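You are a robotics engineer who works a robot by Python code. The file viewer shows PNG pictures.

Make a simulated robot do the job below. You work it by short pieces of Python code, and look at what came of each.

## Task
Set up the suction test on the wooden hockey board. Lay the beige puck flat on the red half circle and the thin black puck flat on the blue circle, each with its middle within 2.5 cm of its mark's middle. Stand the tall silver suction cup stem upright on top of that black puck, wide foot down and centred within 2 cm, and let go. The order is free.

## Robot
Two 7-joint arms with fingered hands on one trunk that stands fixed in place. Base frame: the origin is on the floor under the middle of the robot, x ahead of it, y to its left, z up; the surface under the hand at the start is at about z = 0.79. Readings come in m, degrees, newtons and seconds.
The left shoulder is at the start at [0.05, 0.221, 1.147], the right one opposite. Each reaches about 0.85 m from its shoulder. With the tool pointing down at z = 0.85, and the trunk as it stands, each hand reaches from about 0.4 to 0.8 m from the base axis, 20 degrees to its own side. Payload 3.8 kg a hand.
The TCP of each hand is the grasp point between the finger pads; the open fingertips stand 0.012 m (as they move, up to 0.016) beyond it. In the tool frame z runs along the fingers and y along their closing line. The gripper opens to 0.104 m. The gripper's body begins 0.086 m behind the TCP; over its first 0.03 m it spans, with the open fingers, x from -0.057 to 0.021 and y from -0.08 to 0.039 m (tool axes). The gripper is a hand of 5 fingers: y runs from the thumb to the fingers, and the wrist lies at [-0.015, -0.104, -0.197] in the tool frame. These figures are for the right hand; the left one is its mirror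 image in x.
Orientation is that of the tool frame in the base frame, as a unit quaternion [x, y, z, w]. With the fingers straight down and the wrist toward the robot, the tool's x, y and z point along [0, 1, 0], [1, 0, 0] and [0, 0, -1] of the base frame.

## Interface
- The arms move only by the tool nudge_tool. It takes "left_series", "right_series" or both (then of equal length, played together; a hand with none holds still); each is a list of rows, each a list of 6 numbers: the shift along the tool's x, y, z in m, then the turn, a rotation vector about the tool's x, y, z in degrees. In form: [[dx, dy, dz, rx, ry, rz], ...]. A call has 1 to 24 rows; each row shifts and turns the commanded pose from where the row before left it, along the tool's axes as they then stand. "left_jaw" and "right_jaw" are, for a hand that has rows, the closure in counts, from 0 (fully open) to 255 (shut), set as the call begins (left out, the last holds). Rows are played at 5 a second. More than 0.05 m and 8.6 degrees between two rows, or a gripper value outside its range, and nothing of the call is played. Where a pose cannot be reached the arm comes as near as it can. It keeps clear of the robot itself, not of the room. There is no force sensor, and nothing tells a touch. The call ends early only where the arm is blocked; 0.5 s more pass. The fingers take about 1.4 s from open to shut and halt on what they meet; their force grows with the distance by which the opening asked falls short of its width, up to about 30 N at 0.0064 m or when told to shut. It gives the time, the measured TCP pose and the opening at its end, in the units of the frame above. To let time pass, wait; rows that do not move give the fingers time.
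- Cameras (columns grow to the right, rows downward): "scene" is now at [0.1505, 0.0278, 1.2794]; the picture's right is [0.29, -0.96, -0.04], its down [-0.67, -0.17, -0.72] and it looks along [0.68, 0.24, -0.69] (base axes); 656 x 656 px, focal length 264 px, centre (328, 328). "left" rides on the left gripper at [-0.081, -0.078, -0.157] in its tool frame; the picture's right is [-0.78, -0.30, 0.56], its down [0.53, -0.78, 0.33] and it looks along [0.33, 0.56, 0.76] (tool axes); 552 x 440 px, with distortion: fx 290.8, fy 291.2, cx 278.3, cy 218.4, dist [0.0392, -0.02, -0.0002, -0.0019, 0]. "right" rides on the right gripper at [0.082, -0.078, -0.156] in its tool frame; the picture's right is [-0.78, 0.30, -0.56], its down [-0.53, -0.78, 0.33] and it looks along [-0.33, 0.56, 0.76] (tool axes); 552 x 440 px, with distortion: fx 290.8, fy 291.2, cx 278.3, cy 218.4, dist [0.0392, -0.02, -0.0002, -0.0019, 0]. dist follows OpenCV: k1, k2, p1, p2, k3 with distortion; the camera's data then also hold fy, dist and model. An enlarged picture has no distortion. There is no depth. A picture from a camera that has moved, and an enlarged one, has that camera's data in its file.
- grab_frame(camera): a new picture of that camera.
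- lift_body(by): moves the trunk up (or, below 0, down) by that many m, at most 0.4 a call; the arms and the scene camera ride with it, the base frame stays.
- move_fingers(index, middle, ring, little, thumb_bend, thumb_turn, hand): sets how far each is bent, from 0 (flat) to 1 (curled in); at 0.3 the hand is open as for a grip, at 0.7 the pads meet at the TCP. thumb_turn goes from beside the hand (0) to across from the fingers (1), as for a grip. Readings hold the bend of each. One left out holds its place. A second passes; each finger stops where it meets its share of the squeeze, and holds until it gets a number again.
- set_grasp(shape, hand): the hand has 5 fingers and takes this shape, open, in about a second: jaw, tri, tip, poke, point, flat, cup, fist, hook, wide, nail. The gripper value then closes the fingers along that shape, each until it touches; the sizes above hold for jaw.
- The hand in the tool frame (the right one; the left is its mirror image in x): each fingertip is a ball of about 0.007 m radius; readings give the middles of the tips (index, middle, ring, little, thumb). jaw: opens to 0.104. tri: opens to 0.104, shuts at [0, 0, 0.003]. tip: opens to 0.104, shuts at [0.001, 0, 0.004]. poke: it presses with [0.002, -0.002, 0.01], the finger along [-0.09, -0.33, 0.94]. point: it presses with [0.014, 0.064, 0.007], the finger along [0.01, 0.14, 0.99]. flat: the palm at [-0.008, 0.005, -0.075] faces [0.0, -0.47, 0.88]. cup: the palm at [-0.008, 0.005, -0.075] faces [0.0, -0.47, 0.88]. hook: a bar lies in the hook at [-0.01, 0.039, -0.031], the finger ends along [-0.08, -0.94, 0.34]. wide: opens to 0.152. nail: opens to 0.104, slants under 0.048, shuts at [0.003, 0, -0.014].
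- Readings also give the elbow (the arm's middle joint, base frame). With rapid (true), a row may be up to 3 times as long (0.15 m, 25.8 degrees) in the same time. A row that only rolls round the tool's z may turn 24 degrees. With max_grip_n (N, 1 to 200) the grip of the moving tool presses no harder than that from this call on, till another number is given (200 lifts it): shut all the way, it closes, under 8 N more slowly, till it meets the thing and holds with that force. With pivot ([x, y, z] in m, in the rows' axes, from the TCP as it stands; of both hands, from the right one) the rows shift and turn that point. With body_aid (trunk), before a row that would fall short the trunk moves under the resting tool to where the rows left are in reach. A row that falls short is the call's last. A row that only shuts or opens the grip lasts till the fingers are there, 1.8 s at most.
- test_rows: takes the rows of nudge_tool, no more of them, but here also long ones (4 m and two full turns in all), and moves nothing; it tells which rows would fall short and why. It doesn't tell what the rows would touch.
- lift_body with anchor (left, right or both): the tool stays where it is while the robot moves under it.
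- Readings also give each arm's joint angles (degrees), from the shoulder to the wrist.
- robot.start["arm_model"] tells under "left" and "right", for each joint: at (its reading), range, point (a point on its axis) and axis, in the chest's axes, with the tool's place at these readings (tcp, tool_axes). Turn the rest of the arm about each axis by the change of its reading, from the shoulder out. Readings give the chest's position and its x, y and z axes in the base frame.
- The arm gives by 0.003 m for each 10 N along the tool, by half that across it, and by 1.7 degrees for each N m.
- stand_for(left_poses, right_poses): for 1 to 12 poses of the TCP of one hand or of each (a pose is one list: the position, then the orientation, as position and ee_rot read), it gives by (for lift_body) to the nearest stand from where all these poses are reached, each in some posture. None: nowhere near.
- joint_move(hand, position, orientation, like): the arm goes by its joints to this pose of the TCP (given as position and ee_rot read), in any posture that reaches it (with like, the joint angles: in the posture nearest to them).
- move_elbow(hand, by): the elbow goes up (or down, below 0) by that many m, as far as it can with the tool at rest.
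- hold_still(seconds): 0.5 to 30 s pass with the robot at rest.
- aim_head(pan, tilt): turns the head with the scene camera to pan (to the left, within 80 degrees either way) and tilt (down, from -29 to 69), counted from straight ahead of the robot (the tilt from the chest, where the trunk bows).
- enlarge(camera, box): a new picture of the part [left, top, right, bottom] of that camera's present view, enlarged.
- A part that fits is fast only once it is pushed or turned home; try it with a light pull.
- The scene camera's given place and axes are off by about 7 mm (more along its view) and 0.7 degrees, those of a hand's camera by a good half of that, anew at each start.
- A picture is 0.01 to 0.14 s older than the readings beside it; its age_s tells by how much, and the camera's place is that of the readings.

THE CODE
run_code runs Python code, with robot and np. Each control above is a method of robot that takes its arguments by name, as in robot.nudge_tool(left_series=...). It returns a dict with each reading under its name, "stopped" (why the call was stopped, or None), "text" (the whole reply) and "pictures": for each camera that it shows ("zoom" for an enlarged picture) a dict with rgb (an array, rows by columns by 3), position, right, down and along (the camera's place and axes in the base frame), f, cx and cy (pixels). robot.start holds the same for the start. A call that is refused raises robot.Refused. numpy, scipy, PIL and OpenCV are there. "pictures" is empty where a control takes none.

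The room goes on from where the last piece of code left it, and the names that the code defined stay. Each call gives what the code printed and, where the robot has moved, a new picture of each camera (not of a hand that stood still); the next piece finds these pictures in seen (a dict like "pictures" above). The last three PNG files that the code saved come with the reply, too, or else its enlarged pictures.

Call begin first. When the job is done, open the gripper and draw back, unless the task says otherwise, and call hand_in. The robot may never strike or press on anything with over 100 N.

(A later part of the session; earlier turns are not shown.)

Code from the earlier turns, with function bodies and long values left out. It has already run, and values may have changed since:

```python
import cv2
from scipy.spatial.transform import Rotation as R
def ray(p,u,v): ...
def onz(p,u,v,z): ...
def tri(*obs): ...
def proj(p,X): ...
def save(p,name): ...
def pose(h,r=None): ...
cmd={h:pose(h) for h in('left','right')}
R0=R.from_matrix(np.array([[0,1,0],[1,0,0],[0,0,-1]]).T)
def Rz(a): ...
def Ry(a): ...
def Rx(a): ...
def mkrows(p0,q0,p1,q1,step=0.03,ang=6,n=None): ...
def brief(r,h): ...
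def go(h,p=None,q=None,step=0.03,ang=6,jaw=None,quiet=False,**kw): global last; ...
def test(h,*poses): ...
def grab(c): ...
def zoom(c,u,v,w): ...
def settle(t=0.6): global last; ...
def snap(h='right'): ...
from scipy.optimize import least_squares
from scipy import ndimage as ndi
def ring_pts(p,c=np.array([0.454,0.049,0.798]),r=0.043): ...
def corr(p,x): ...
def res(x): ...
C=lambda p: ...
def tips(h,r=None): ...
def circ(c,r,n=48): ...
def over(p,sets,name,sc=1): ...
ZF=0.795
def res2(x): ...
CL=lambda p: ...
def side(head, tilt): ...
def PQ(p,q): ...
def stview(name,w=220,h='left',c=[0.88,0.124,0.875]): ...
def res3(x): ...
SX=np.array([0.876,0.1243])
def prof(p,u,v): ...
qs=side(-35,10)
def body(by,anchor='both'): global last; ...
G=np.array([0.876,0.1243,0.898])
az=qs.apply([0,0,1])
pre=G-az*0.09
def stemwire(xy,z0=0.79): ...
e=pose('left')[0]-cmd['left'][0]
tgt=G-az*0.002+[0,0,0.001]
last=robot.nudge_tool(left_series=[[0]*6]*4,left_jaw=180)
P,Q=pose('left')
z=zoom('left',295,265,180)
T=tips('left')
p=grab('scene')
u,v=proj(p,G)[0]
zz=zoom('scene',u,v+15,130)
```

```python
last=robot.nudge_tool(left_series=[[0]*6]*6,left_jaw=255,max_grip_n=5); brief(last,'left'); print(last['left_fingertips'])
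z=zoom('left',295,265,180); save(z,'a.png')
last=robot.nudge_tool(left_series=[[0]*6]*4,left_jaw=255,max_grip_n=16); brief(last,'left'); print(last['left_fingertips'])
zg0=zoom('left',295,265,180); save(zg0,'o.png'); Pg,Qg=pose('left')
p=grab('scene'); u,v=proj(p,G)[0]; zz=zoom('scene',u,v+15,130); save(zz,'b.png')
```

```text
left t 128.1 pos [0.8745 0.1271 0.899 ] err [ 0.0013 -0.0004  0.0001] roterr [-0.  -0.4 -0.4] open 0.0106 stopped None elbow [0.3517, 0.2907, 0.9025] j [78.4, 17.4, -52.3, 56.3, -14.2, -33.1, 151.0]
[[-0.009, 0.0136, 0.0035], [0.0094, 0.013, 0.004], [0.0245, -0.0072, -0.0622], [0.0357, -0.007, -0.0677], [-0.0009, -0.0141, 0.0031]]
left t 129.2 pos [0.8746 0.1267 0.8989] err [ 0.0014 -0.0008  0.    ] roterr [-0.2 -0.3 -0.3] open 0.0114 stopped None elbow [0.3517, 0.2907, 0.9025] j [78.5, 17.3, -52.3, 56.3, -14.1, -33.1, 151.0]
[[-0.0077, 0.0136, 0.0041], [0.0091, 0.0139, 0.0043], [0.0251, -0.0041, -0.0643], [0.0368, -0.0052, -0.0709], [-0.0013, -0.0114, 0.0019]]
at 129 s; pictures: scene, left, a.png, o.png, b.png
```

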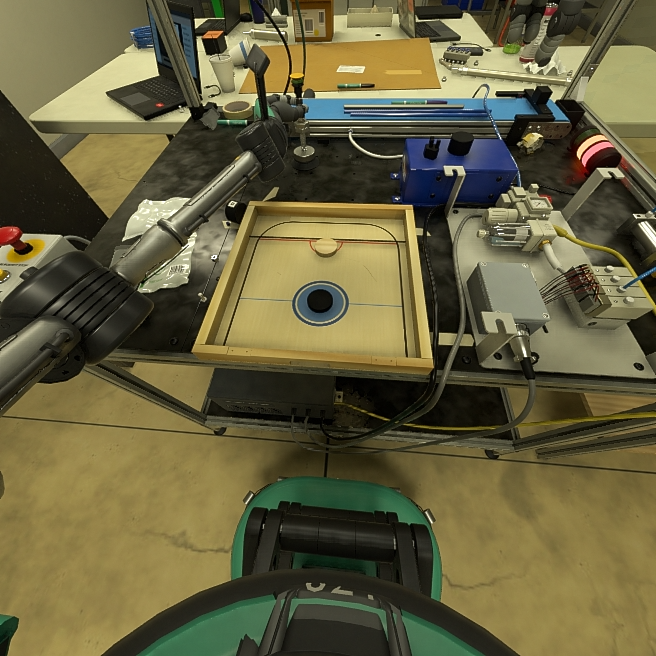

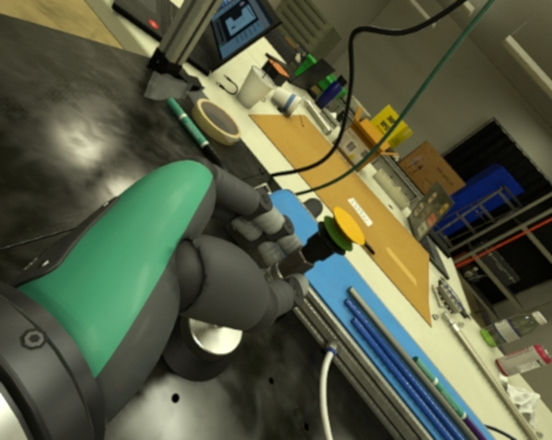

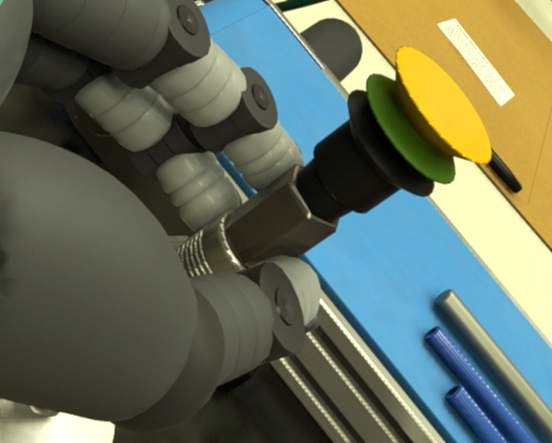

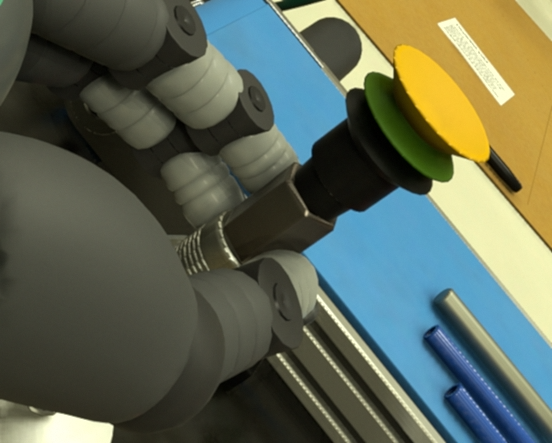

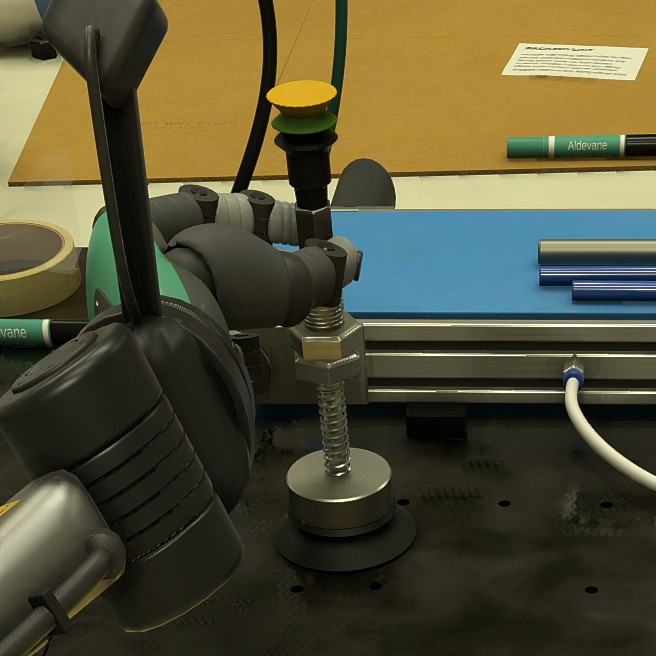

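```python
c=cmd['left'][0].copy()
go('left',c+[0,0,0.02],qs,step=0.004); settle(); brief(last,'left'); print(last['left_fingertips'])
z=zoom('left',295,265,180); save(z,'o.png')
p=grab('scene'); u,v=proj(p,G)[0]; zz=zoom('scene',u,v+10,130); save(zz,'b.png')
```

```text
left t 131.2 pos [0.8745 0.1252 0.9218] err [ 0.0013 -0.0023  0.0029] roterr [-0.2 -0.3 -0.3] open 0.0113 stopped None elbow [0.3559, 0.2886, 0.9114] j [79.8, 18.0, -52.0, 58.4, -10.6, -35.0, 147.6]
left t 131.8 pos [0.8745 0.1254 0.9216] err [ 0.0013 -0.0021  0.0027] roterr [-0.2 -0.3 -0.3] open 0.0113 stopped None elbow [0.3559, 0.2886, 0.9114] j [79.8, 18.0, -52.0, 58.4, -10.6, -35.0, 147.6]
[[-0.0077, 0.0136, 0.0041], [0.009, 0.0144, 0.0041], [0.0251, -0.0041, -0.0643], [0.0368, -0.0052, -0.0709], [-0.0004, -0.0122, 0.0031]]
at 132 s; pictures: scene, left, o.png, b.png
```

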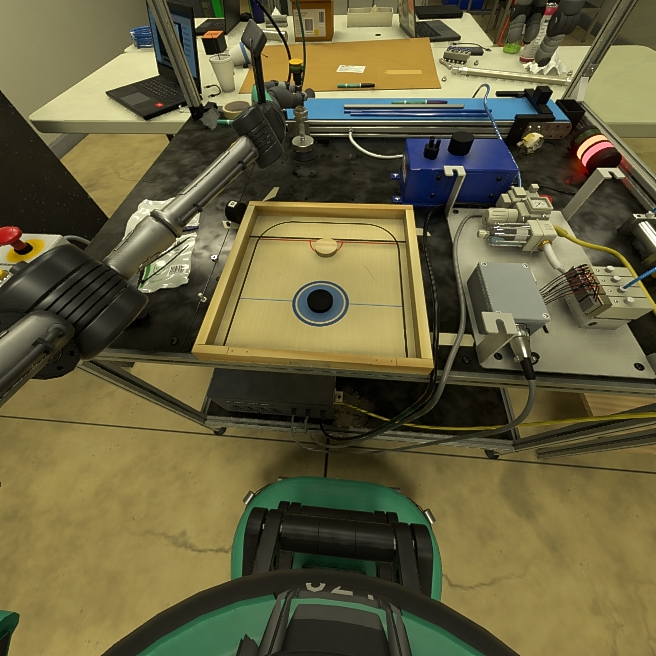

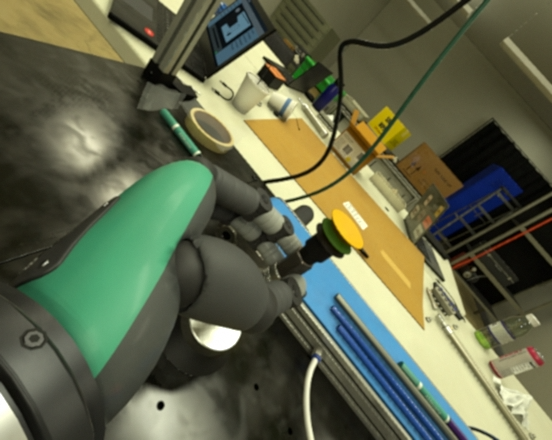

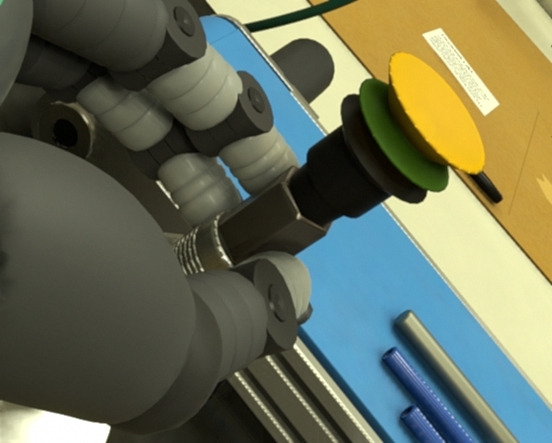

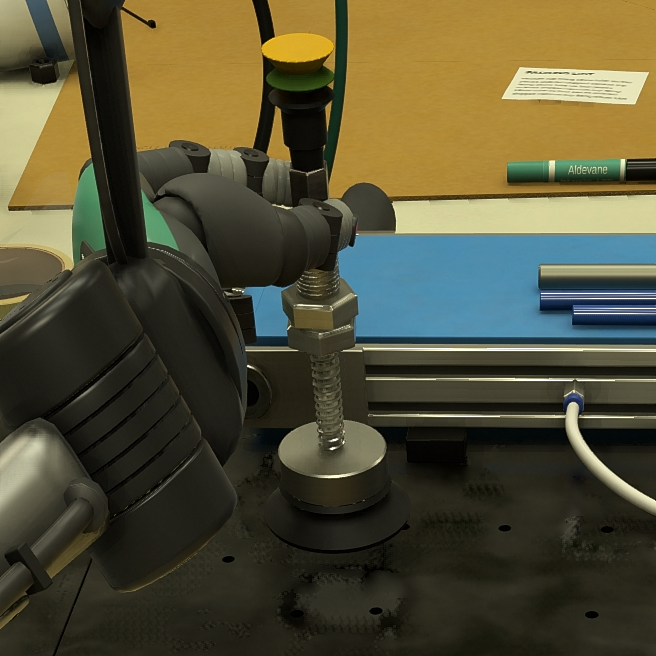

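```python
go('left',[0.86,0.127,0.965],qs,step=0.008)
go('left',[0.80,0.127,0.97],qs,step=0.01)
body(0.05)
go('left',[0.76,0.127,0.97],qs,step=0.01)
body(0.055)
print(last['left_fingertips'])
z=zoom('left',295,265,180); save(z,'o.png')
```

```text
left t 133.4 pos [0.8609 0.1254 0.9665] err [ 0.0009 -0.0016  0.0015] roterr [-0.2 -0.3 -0.3] open 0.0113 stopped None elbow [0.3537, 0.3048, 0.9202] j [81.3, 20.9, -50.6, 66.3, -4.0, -41.1, 141.5]
left t 135.1 pos [0.8014 0.1241 0.9739] err [ 0.0014 -0.0029  0.0039] roterr [-0.2 -0.3 -0.3] open 0.0111 stopped None elbow [0.3296, 0.3443, 0.8982] j [74.4, 29.0, -49.3, 86.3, -3.9, -51.2, 142.5]
 [0.0338, 0.0002, 1.0918] [0.9762, 0.0, -0.2169] [-0.17, 0.286]
left t 136.6 pos [0.8017 0.1243 0.9696] err [ 0.0017 -0.0027 -0.0004] roterr [-0.2 -0.3 -0.3] open 0.0111 stopped None elbow [0.309, 0.3309, 0.9438] j [68.3, 26.5, -52.8, 77.5, -11.0, -43.9, 149.9]
right t 136.6 pos [ 0.6206 -0.1724  1.0455] err [ 0.0006 -0.0024 -0.0045] roterr [0.  0.2 0. ] open 0.0553 stopped None elbow [0.2895, -0.4065, 1.1523] j [119.2, 45.3, -85.8, 92.6, -104.7, 80.4, -132.0]
left t 138.0 pos [0.7611 0.1253 0.9703] err [ 0.0011 -0.0017  0.0003] roterr [-0.2 -0.3 -0.3] open 0.0105 stopped None elbow [0.2859, 0.3498, 0.9307] j [63.0, 31.4, -51.1, 89.8, -11.4, -49.7, 149.7]
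 [0.0125, 0.0012, 1.1496] [0.9894, 0.0, -0.145] [-0.225, 0.231]
left t 139.6 pos [0.7621 0.1243 0.9706] err [ 0.0021 -0.0027  0.0006] roterr [-0.2 -0.3 -0.3] open 0.0098 stopped None elbow [0.2673, 0.3381, 0.9813] j [57.4, 27.8, -54.1, 79.1, -20.2, -42.4, 158.4]
right t 139.6 pos [ 0.62   -0.1713  1.047 ] err [ 0.     -0.0013 -0.003 ] roterr [0.  0.2 0. ] open 0.0553 stopped None elbow [0.273, -0.4081, 1.1919] j [110.7, 44.8, -90.2, 91.7, -108.4, 73.1, -130.3]
[[-0.0085, 0.012, 0.0029], [0.0095, 0.0137, 0.0025], [0.0251, -0.0041, -0.0643], [0.0368, -0.0052, -0.0709], [0.0005, -0.0134, 0.0029]]
at 140 s; pictures: scene, left, o.png
```

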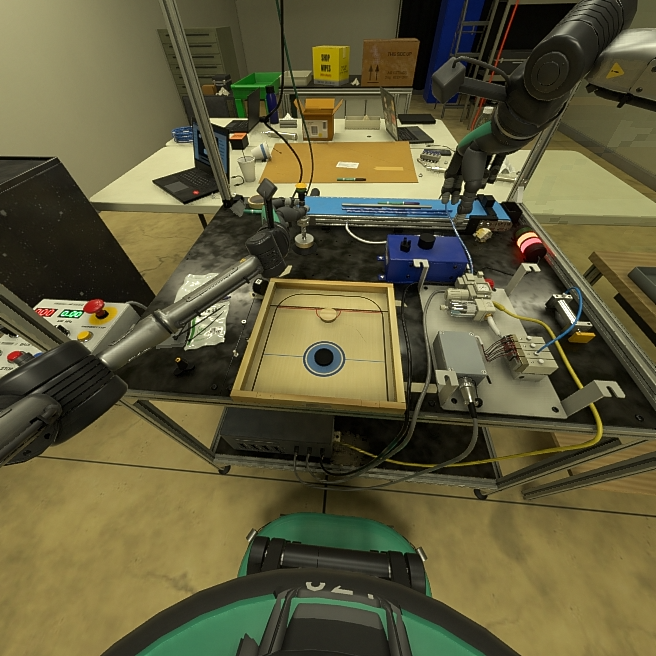

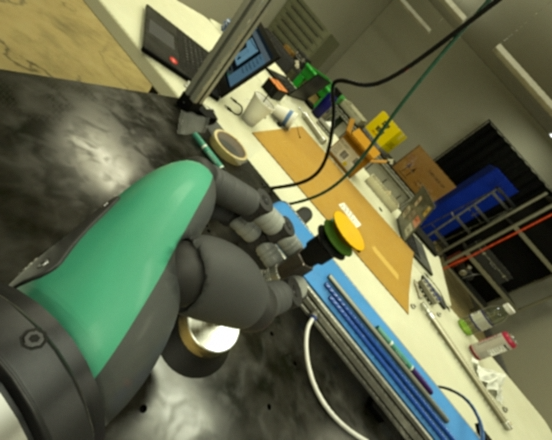

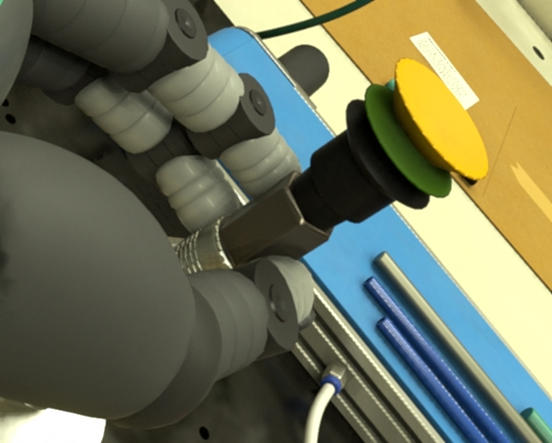

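```python
for hd in(-55,-70,-85):
    print(hd); test('left',([0.62,0.09,0.965],side((-35+hd)/2,10)),([0.457,0.048,0.96],side(hd,10)),([0.457,0.048,0.905],side(hd,10)),(np.array([0.457,0.048,0.912])-0.08*side(hd,10).apply([0,0,1]),side(hd,10)))
```

```text
-55
every row is in reach
left fingertips at the last pose, as now bent (base frame): [[0.425, 0.114, 0.933], [0.424, 0.117, 0.917], [0.37, 0.165, 0.912], [0.365, 0.17, 0.902], [0.404, 0.101, 0.926]]
-70
every row is in reach
left fingertips at the last pose, as now bent (base frame): [[0.444, 0.12, 0.933], [0.444, 0.123, 0.917], [0.404, 0.183, 0.912], [0.4, 0.19, 0.902], [0.42, 0.113, 0.926]]
-85
every row is in reach
left fingertips at the last pose, as now bent (base frame): [[0.463, 0.122, 0.934], [0.464, 0.125, 0.917], [0.441, 0.192, 0.913], [0.44, 0.2, 0.902], [0.438, 0.121, 0.926]]
at 140 s; pictures: scene
```

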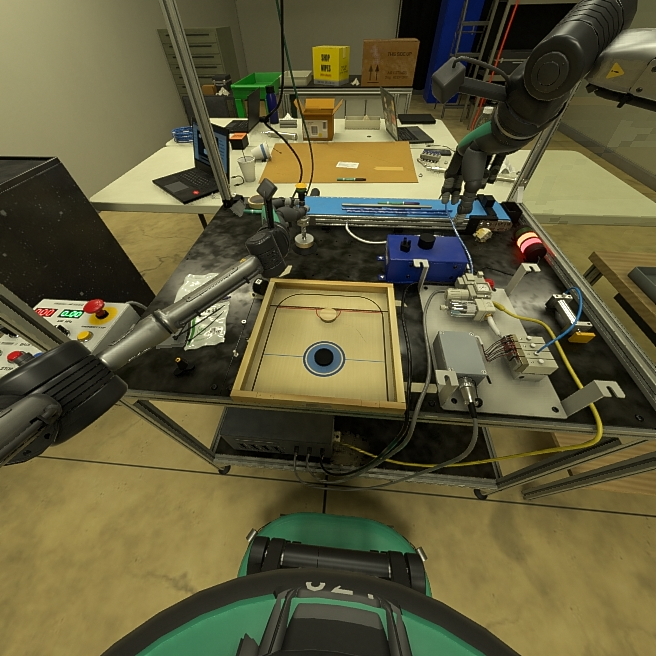

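```python
go('left',[0.68,0.10,0.965],side(-48,10),step=0.012,ang=3)
go('left',[0.57,0.07,0.96],side(-62,10),step=0.012,ang=3)
qp=side(-75,10)
go('left',[0.457,0.05,0.955],qp,step=0.012,ang=3); settle(); brief(last,'left'); print(last['left_fingertips'])
z=zoom('left',295,265,180); save(z,'o.png')
p=grab('scene'); u,v=proj(p,[0.457,0.05,0.91])[0]; zz=zoom('scene',u,v,170); save(zz,'b.png')
for yaw,tl in((90,10),(75,20),(60,30)):
    q=Rz(yaw)*Ry(-tl)*R0
    print(yaw,tl); test('right',([0.50,-0.17,1.0],q))
```

```text
left t 142.1 pos [0.68   0.0993 0.9653] err [ 0.     -0.0007  0.0003] roterr [-0.1 -0.1  0. ] open 0.0096 stopped None elbow [0.2158, 0.3793, 0.9596] j [44.6, 36.8, -47.7, 97.9, -14.4, -35.3, 148.9]
left t 144.7 pos [0.571  0.0679 0.9608] err [ 0.001  -0.0021  0.0008] roterr [ 0.2 -0.4 -0.1] open 0.0103 stopped None elbow [0.1537, 0.4288, 0.9675] j [32.7, 49.2, -45.3, 116.9, -10.6, -27.8, 147.0]
left t 147.1 pos [0.4568 0.0485 0.9554] err [-0.0002 -0.0015  0.0004] roterr [ 0.2 -0.  -0.1] open 0.0103 stopped None elbow [0.096, 0.4668, 0.9901] j [16.3, 60.5, -38.6, 132.1, -12.6, -18.5, 147.4]
left t 147.7 pos [0.457  0.0486 0.9553] err [ 0.     -0.0014  0.0003] roterr [ 0.2 -0.  -0.1] open 0.0103 stopped None elbow [0.0959, 0.4673, 0.9932] j [16.4, 60.5, -38.6, 132.0, -12.5, -18.5, 147.4]
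[[-0.0085, 0.012, 0.0029], [0.0091, 0.0134, 0.0025], [0.0251, -0.0041, -0.0643], [0.0368, -0.0052, -0.0709], [0.0005, -0.0134, 0.0029]]
90 10
right hand would fall short: row 1 (row 1: joint 7 at its end (1 is at the shoulder); short by 0.077 m and 54.0 degrees; another posture of the arm reaches the last pose; with body_aid the robot looks for a place from which the rows are in reach)
right fingertips at the last pose, as now bent (base frame): [[0.491, -0.137, 1.0], [0.508, -0.138, 1.001], [0.524, -0.188, 1.052], [0.536, -0.191, 1.057], [0.499, -0.207, 0.988]]
75 20
right hand would fall short: row 1 (row 1: joint 7 at its end (1 is at the shoulder); short by 0.061 m and 39.0 degrees; another posture of the arm reaches the last pose; with body_aid the robot looks for a place from which the rows are in reach)
right fingertips at the last pose, as now bent (base frame): [[0.5, -0.137, 1.006], [0.516, -0.142, 1.007], [0.516, -0.203, 1.048], [0.527, -0.21, 1.053], [0.491, -0.203, 0.982]]
60 30
right hand would fall short: row 1 (row 1: joint 7 at its end (1 is at the shoulder); short by 0.046 m and 24.0 degrees; another posture of the arm reaches the last pose; with body_aid the robot looks for a place from which the rows are in reach)
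right fingertips at the last pose, as now bent (base frame): [[0.508, -0.14, 1.012], [0.522, -0.149, 1.012], [0.504, -0.214, 1.043], [0.512, -0.224, 1.047], [0.484, -0.197, 0.977]]
at 148 s; pictures: scene, left, o.png, b.png
```

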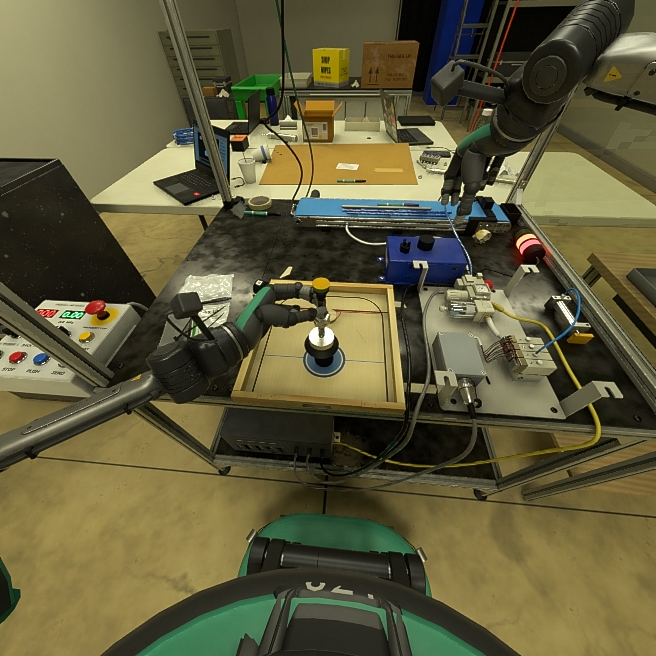

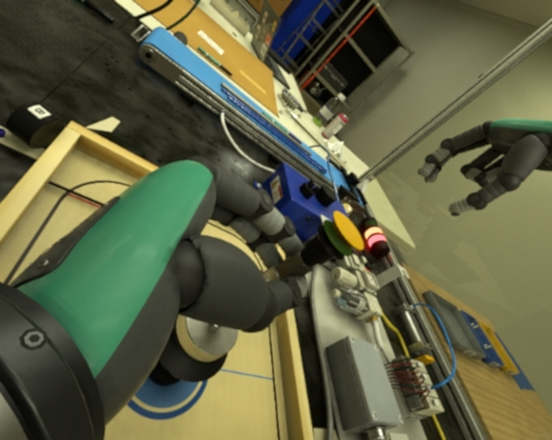

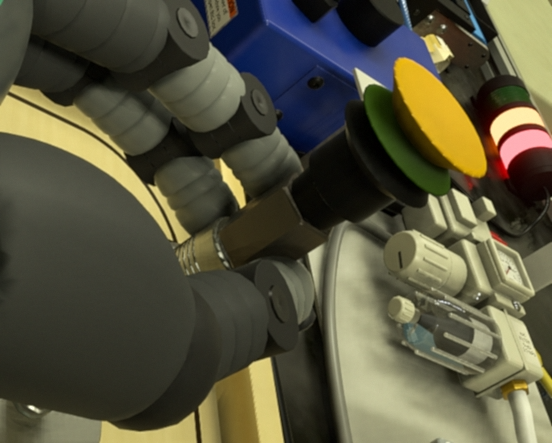

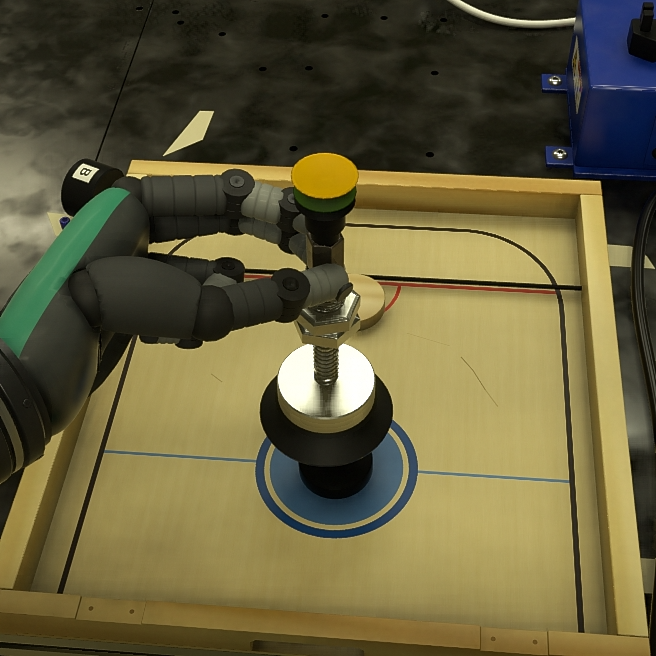

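```python
cmd['right']=pose('right')
q=Rz(50)*R0
t=test('right',([0.50,-0.18,1.0],Rz(15)*R0),([0.44,-0.17,0.96],q))
if 'every row' in t['text']:
    go('right',[0.50,-0.18,1.0],Rz(15)*R0); go('right',[0.44,-0.17,0.96],q)
    p=snap('right'); u,v=proj(C(p),[0.457,0.05,0.90])[0]; print(u,v); zR=zoom('right',u,v,230); save(zR,'r.png')
zL=zoom('left',260,300,280); save(zL,'l.png')
p=grab('scene'); u,v=proj(p,[0.457,0.05,0.90])[0]; zS=zoom('scene',u,v,115); save(zS,'s.png')
```

```text
right hand would fall short: row 2 (row 2: joint 7 at its end (1 is at the shoulder); short by 0.007 m and 4.0 degrees; another posture of the arm reaches the last pose; with body_aid the robot looks for a place from which the rows are in reach)
right fingertips at the last pose, as now bent (base frame): [[0.455, -0.138, 0.957], [0.468, -0.15, 0.958], [0.454, -0.191, 1.017], [0.461, -0.201, 1.023], [0.416, -0.198, 0.958]]
at 148 s; pictures: scene, l.png, s.png
```

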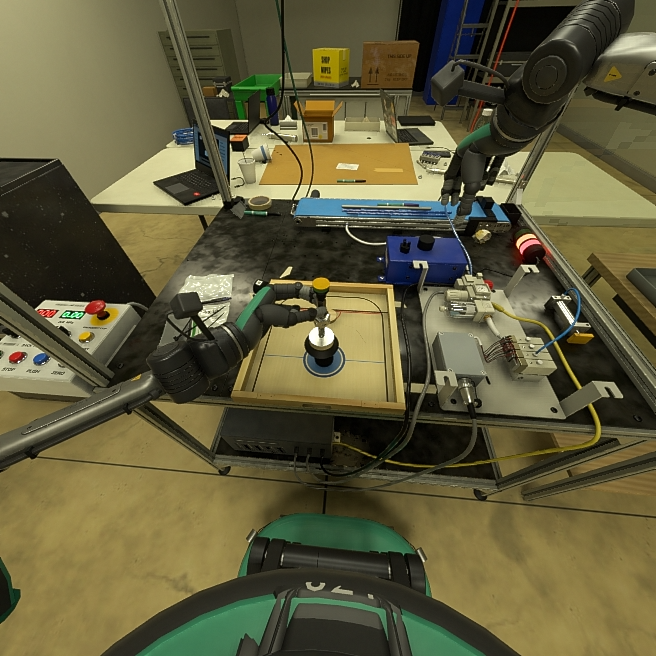

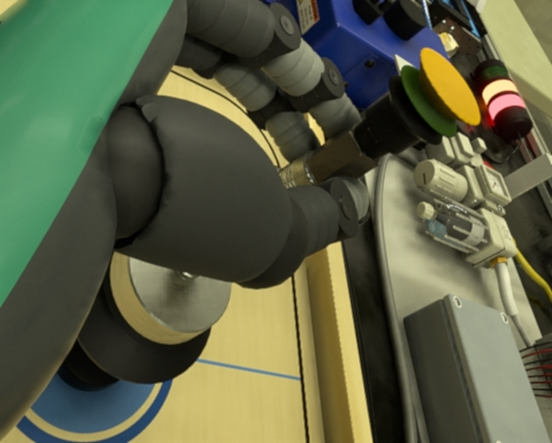

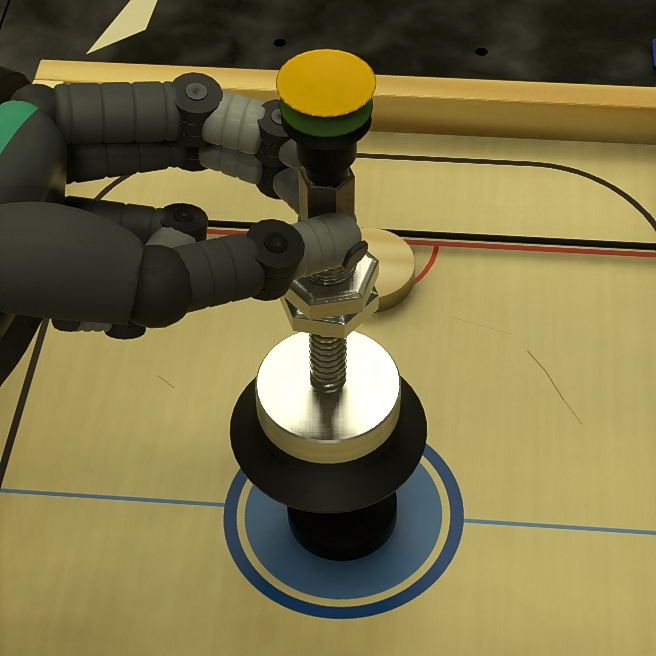

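```python
q=Rz(40)*R0
t=test('right',([0.50,-0.18,1.0],Rz(15)*R0),([0.42,-0.15,0.95],q))
if 'every row' in t['text']:
    go('right',[0.50,-0.18,1.0],Rz(15)*R0); go('right',[0.42,-0.15,0.95],q)
    p=snap('right'); u,v=proj(C(p),[0.457,0.05,0.90])[0]; print(u,v); zR=zoom('right',u,v,230); save(zR,'r.png')
```

```text
every row is in reach
right fingertips at the last pose, as now bent (base frame): [[0.441, -0.122, 0.947], [0.451, -0.135, 0.948], [0.43, -0.174, 1.007], [0.436, -0.184, 1.013], [0.392, -0.173, 0.948]]
right t 149.1 pos [ 0.499  -0.179   1.0022] err [-0.001   0.001   0.0022] roterr [-0.6 -0.4  0.1] open 0.0553 stopped None elbow [0.1947, -0.4737, 1.1677] j [106.1, 66.0, -89.7, 122.2, -109.4, 67.3, -134.3]
right t 150.6 pos [ 0.4194 -0.1493  0.951 ] err [-0.0006  0.0007  0.001 ] roterr [-0.2 -0.4 -0.2] open 0.0553 stopped None elbow [0.156, -0.4926, 1.1494] j [102.3, 74.7, -94.0, 134.4, -104.0, 54.7, -155.9]
180.499514537726 71.74023839657968
at 151 s; pictures: scene, right, r.png
```

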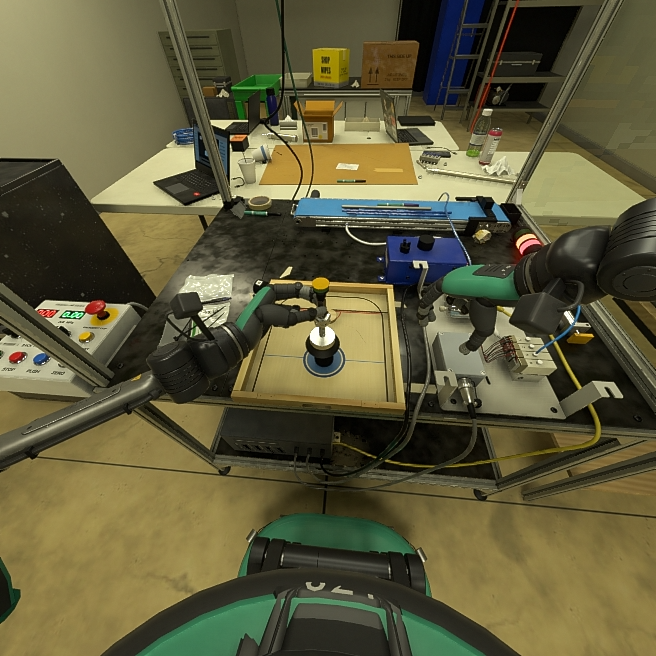

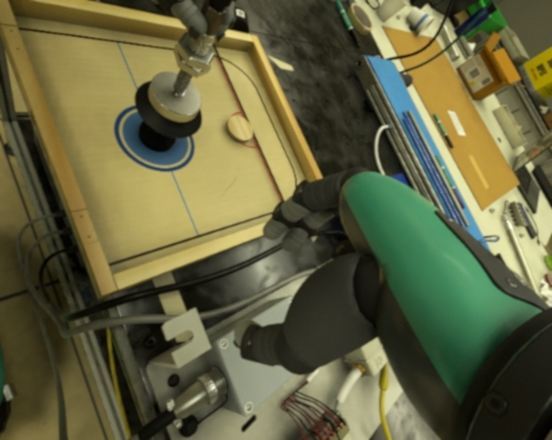

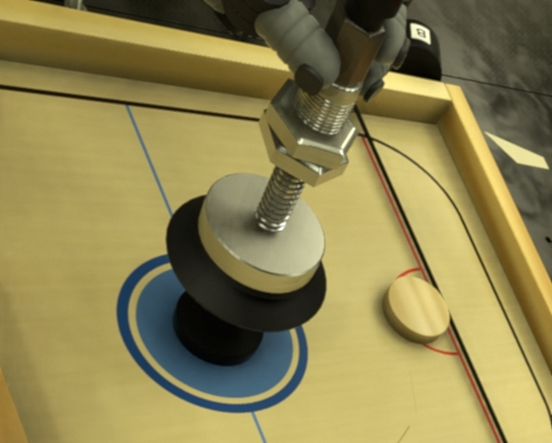

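```python
BC=np.array([0.4604,0.0474,ZF])
def fitcirc(P):
    f=lambda x:np.linalg.norm(P[:,:2]-x[:2],axis=1)-x[2]
    return least_squares(f,[P[:,0].mean(),P[:,1].mean(),0.04],loss='soft_l1',f_scale=0.0005).x
def reg(p,pts):
    x=fitcirc(np.array([onz(p,u,v,ZF) for u,v in pts])); q=dict(p); q['position']=np.array(p['position'])+[BC[0]-x[0],BC[1]-x[1],0]; print('ring',x); return q
def ring_auto(p,c=BC):
    img=p['rgb'].astype(float); out=[]
    for a in np.radians(np.arange(0,360,6)):
        s_=np.linspace(0.058,0.036,221); uv=proj(p,c+np.outer(s_,[np.cos(a),np.sin(a),0]))
        if uv.min()<2 or uv[:,0].max()>img.shape[1]-3 or uv[:,1].max()>img.shape[0]-3: continue
        g=np.stack([ndi.map_coordinates(img[...,k],[uv[:,1],uv[:,0]],order=1) for k in range(3)],1)
        d=g[:,2]-g[:,0]; i=np.argmax(d>-10)
        if i>15 and d[i-12]<-40 and d[i:i+20].max()>25: out.append(uv[i])
    return out
pS=reg(zS,ring_auto(zS)); pR=reg(C(zR),ring_auto(C(zR))); pL=CL(zL)
base,e1=tri((pS,328,386),(pR,271,224)); print('base',base,e1,tri((pS,328,386),(pR,271,224),(pL,188,272)))
top,e2=tri((pS,326,83),(pL,450,87)); print('top',top,e2)
ax=(top-base)/np.linalg.norm(top-base); print(ax,np.degrees(np.arccos(ax[2])),np.linalg.norm(top-base))
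print('puck',onz(pR,221,322,0.804),onz(pS,342,510,0.804),'tcp',pose('left')[0])
def wire(base,ax):
    Q=R.align_vectors([ax],[[0,0,1]])[0]
    return base+Q.apply(stemwire([0,0],-0.029))
for nm,p in(('s',pS),('r',pR),('l',pL)): over(p,[(wire(base,ax),(255,0,0)),(circ([0.4572,0.048,0.804],0.02),(0,255,0))],nm+'.png')
```

```text
ring [0.456  0.0492 0.0446]
ring [0.4613 0.046  0.0448]
base [0.4631 0.0511 0.8699] [0.0013, 0.0013] (array([0.4597, 0.0491, 0.8738]), [0.0017, 0.0021, 0.0013])
top [0.4584 0.0467 1.0044] [0.0005, 0.0005]
[-0.0349 -0.0326  0.9989] 2.7348302755386245 0.13463105864241026
puck [0.4589 0.0468 0.804 ] [0.4555 0.0471 0.804 ] tcp [0.457  0.0486 0.9554]
at 151 s; pictures: s.png, r.png, l.png
```

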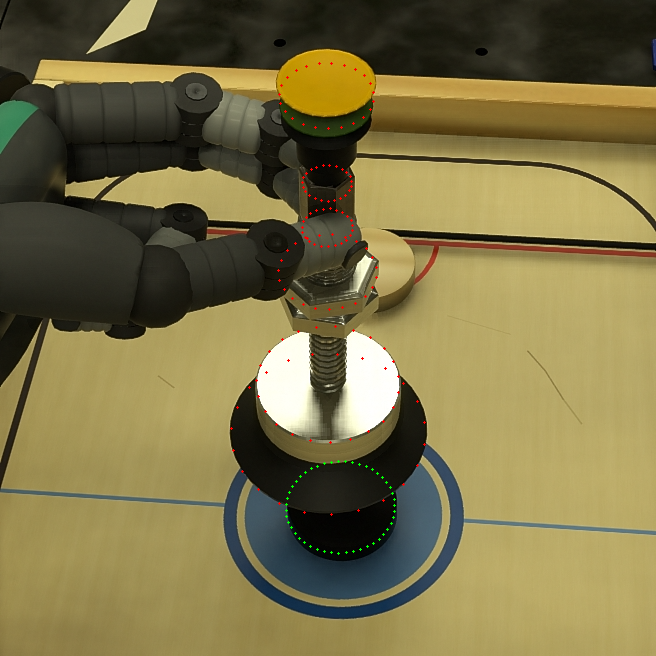

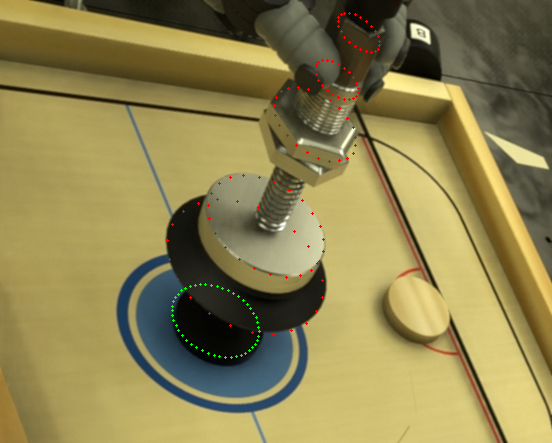

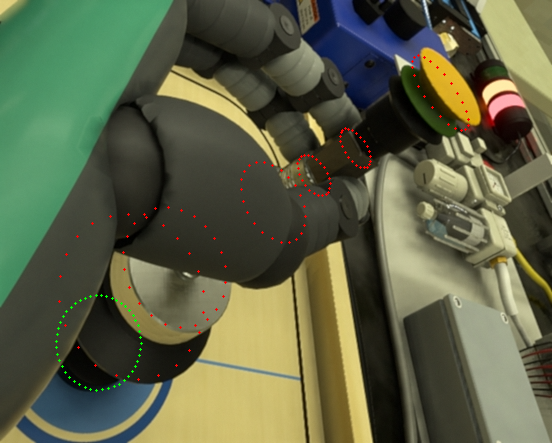

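```python
Qc=R.align_vectors([[0,0,1]],[[-0.027,-0.02,1]])[0]
qp2=Qc*qp
go('left',[0.4548,0.0485,0.94],qp2,step=0.005,ang=1)
go('left',[0.4548,0.0485,0.924],qp2,step=0.004); settle(); brief(last,'left')
def three(h=0.87):
    global zS,zR,zL
    p=grab('scene'); u,v=proj(p,[0.455,0.05,h+0.01])[0]; zS=zoom('scene',u,v,115); save(zS,'s.png')
    p=grab('right'); u,v=proj(C(p),[0.457,0.05,h])[0]; zR=zoom('right',u,v,230); save(zR,'r.png')
    zL=zoom('left',260,300,280); save(zL,'l.png')
three()
```

```text
left t 152.4 pos [0.4561 0.0479 0.9396] err [ 0.0013 -0.0006 -0.0004] roterr [ 0.2 -0.2  0.2] open 0.0099 stopped None elbow [0.0903, 0.4608, 0.9828] j [13.7, 58.4, -38.0, 130.4, -14.0, -16.9, 147.6]
left t 153.5 pos [0.4558 0.0476 0.9256] err [ 0.001  -0.0009  0.0016] roterr [ 0.2 -0.2  0.2] open 0.0103 stopped None elbow [0.0843, 0.4546, 0.9751] j [11.2, 56.4, -37.0, 128.6, -16.1, -15.1, 147.1]
left t 154.1 pos [0.4577 0.0477 0.9254] err [ 0.0029 -0.0008  0.0014] roterr [ 0.2 -0.2  0.2] open 0.0103 stopped None elbow [0.0838, 0.4537, 0.9674] j [11.2, 56.3, -37.0, 128.4, -16.1, -15.0, 147.0]
at 154 s; pictures: scene, left, s.png, r.png, l.png
```

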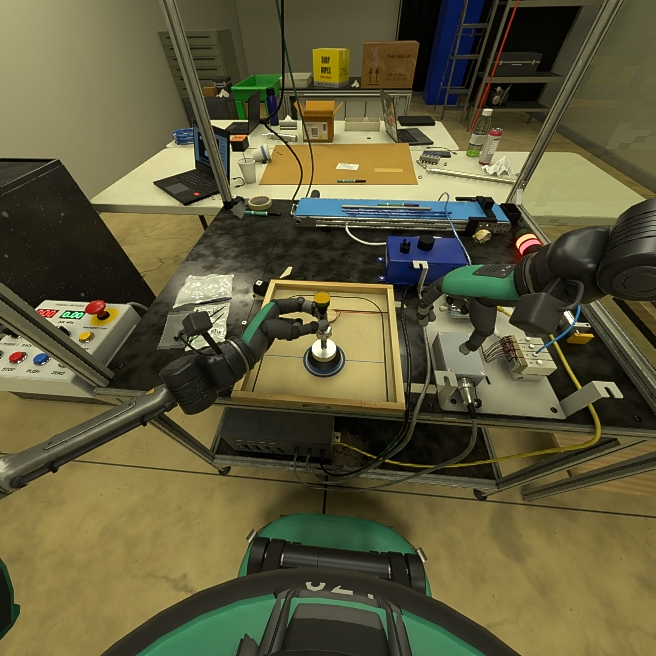

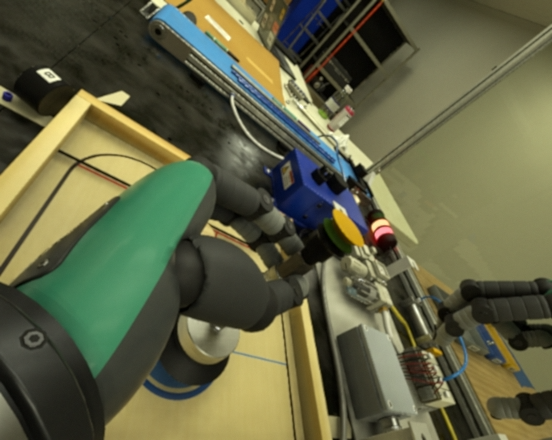

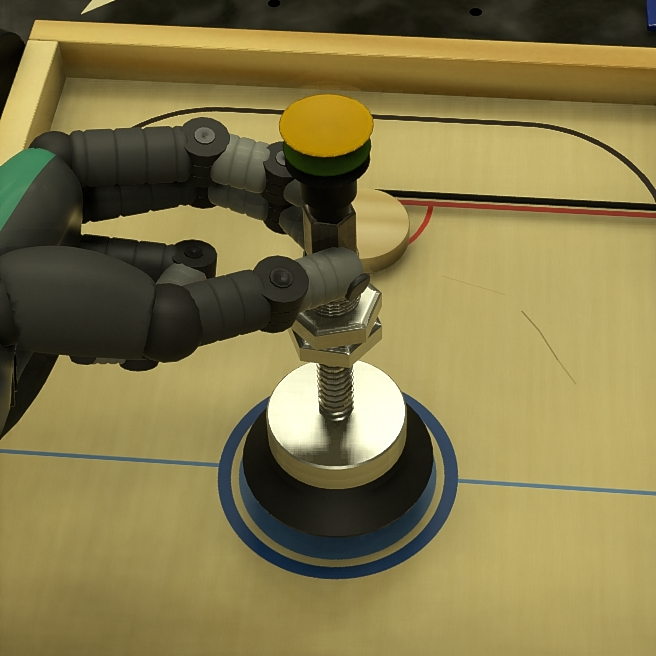

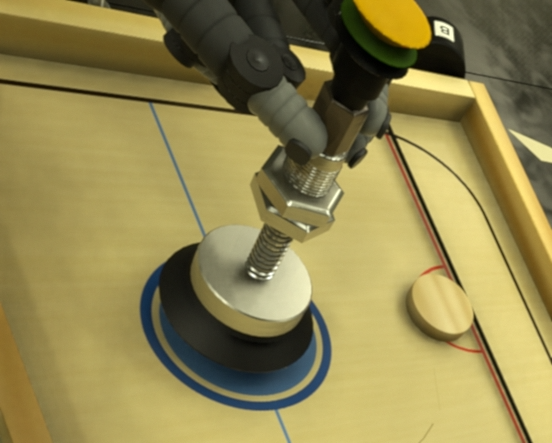

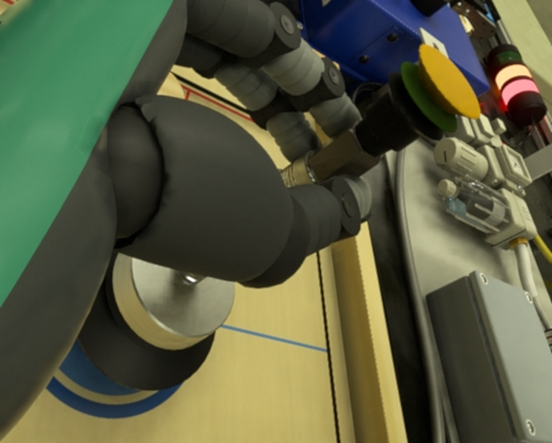

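```python
pS=reg(zS,ring_auto(zS)); pR=reg(C(zR),ring_auto(C(zR))); pL=CL(zL)
base,e1=tri((pS,336,413),(pR,259,273),(pL,190,278)); print('base',base,e1,tri((pS,336,413),(pR,259,273)))
top,e2=tri((pS,326,126),(pL,449,81),(pR,391,9)); print('top',top,e2,tri((pS,326,126),(pR,391,9)))
ax=(top-base)/np.linalg.norm(top-base); print(ax,np.degrees(np.arccos(ax[2])),np.linalg.norm(top-base))
for h in(0.812,0.815,0.818):
    print(h,fitcirc(np.array([onz(pS,u,v,h) for u,v in[(243,456),(434,456),(337,536),(268,508),(408,509),(256,419)]])),
      fitcirc(np.array([onz(pR,u,v,h) for u,v in[(159,285),(175,253),(180,337),(215,362),(260,372),(297,360),(314,330)]])),
      fitcirc(np.array([onz(pL,u,v,h) for u,v in[(79,341),(100,371),(150,390),(195,372),(215,335)]])))
for nm,p in(('s',pS),('r',pR),('l',pL)): over(p,[(wire(base,ax),(255,0,0)),(circ([0.4572,0.047,0.804],0.02),(0,255,0))],nm+'.png')
```

```text
ring [0.4559 0.0491 0.0446]
ring [0.4613 0.046  0.0448]
base [0.4521 0.0447 0.8455] [0.0012, 0.0012, 0.0009] (array([0.4546, 0.0462, 0.8421]), [0.0004, 0.0004])
top [0.4576 0.046  0.9756] [0.0001, 0.0, 0.0001] (array([0.4577, 0.046 , 0.9755]), [0.0001, 0.0001])
[0.0427 0.0098 0.999 ] 2.5090982636594963 0.13024812878671216
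0.812 [0.4579 0.0462 0.0345] [0.4558 0.0492 0.035 ] [0.4566 0.0417 0.0355]
0.815 [0.4559 0.0459 0.0343] [0.4543 0.0473 0.0347] [0.4552 0.0434 0.035 ]
0.818 [0.4539 0.0456 0.0341] [0.4528 0.0455 0.0343] [0.4537 0.0451 0.0345]
at 154 s; pictures: s.png, r.png, l.png
```

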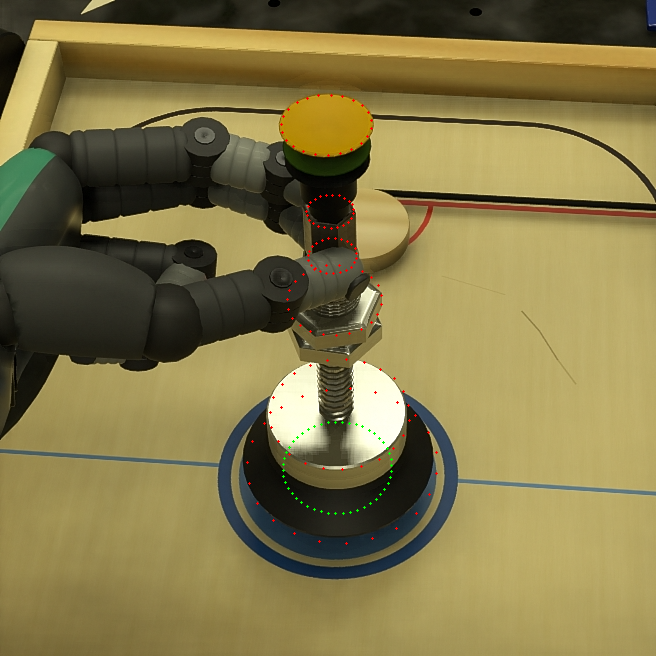

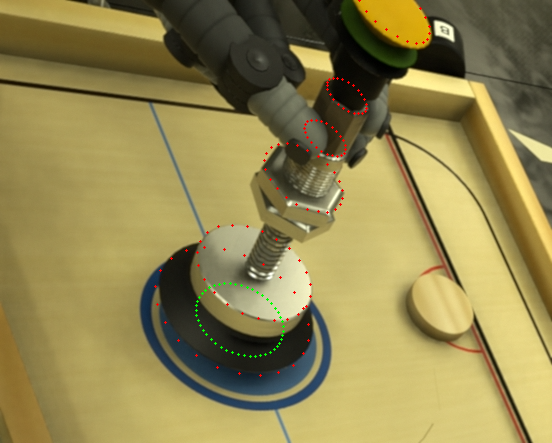

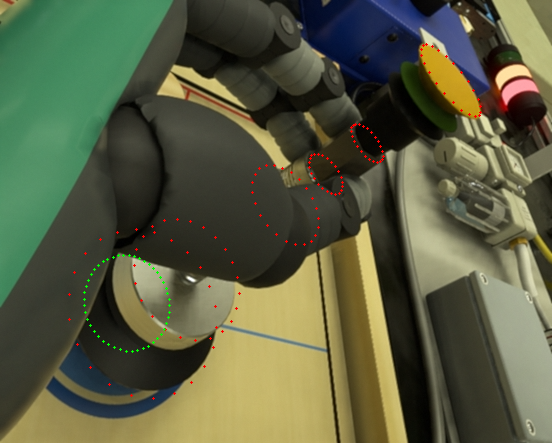

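```python
qp3=Ry(-1.1)*qp2
go('left',[0.4558,0.0495,0.921],qp3,step=0.002,ang=0.5); settle(); brief(last,'left')
p=grab('right'); u0,v0=proj(C(p),[0.457,0.047,0.86])[0]
def gz(): 
    z=zoom('right',u0,v0,140); return z,cv2.cvtColor(z['rgb'],cv2.COLOR_RGB2GRAY)
z,g0=gz(); ub,vb=proj(C(z),[0.456,0.046,0.84])[0].astype(int)
def track(g):
    tpl=g0[vb-50:vb+50,ub-50:ub+50]; m=cv2.matchTemplate(g,tpl,cv2.TM_CCOEFF_NORMED); _,sc,_,(x,y)=cv2.minMaxLoc(m); return x+50-ub,y+50-vb,round(sc,2)
for zz in(0.918,0.916,0.914,0.9125,0.911):
    go('left',[0.4558,0.0495,zz],qp3,quiet=True); settle(0.5)
    P,Q=pose('left'); z,g=gz()
    print(zz,P,P-cmd['left'][0],np.degrees((qp3.inv()*Q).as_rotvec()).round(2),track(g),last['left_fingertips'][0],last['left_fingertips'][4])
three(0.86)
```

```text
left t 155.2 pos [0.4568 0.0484 0.922 ] err [ 0.001  -0.0011  0.001 ] roterr [ 0.3 -0.1 -0.2] open 0.0102 stopped None elbow [0.0784, 0.4519, 0.9686] j [9.9, 55.4, -36.1, 127.7, -17.5, -14.0, 146.7]
left t 155.8 pos [0.4568 0.0483 0.9219] err [ 0.001  -0.0012  0.0009] roterr [ 0.3 -0.1 -0.2] open 0.0102 stopped None elbow [0.0784, 0.4519, 0.9686] j [10.0, 55.4, -36.1, 127.7, -17.5, -14.0, 146.7]
0.918 [0.4575 0.0487 0.919 ] [ 0.0017 -0.0008  0.001 ] [ 0.3  -0.1  -0.16] (np.int64(-2), np.int64(6), 0.97) [-0.0085, 0.012, 0.0029] [0.0001, -0.0132, 0.0027]
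0.916 [0.4561 0.0483 0.917 ] [ 0.0003 -0.0012  0.001 ] [ 0.3  -0.1  -0.16] (np.int64(-4), np.int64(11), 0.98) [-0.0085, 0.012, 0.0029] [0.0001, -0.0132, 0.0027]
0.914 [0.4565 0.048  0.9152] [ 0.0007 -0.0015  0.0012] [ 0.3  -0.1  -0.16] (np.int64(-8), np.int64(16), 0.97) [-0.0085, 0.012, 0.0029] [0.0001, -0.0132, 0.0027]
0.9125 [0.4566 0.048  0.915 ] [ 0.0008 -0.0015  0.0025] [ 0.3  -0.1  -0.16] (np.int64(-7), np.int64(16), 0.95) [-0.0085, 0.012, 0.0029] [0.0001, -0.0132, 0.0027]
0.911 [0.4565 0.0489 0.9145] [ 0.0007 -0.0006  0.0035] [ 0.3  -0.22 -0.06] (np.int64(-6), np.int64(17), 0.93) [-0.0089, 0.0118, 0.0025] [-0.0012, -0.0126, 0.003]
at 161 s; pictures: scene, left, s.png, r.png, l.png
```

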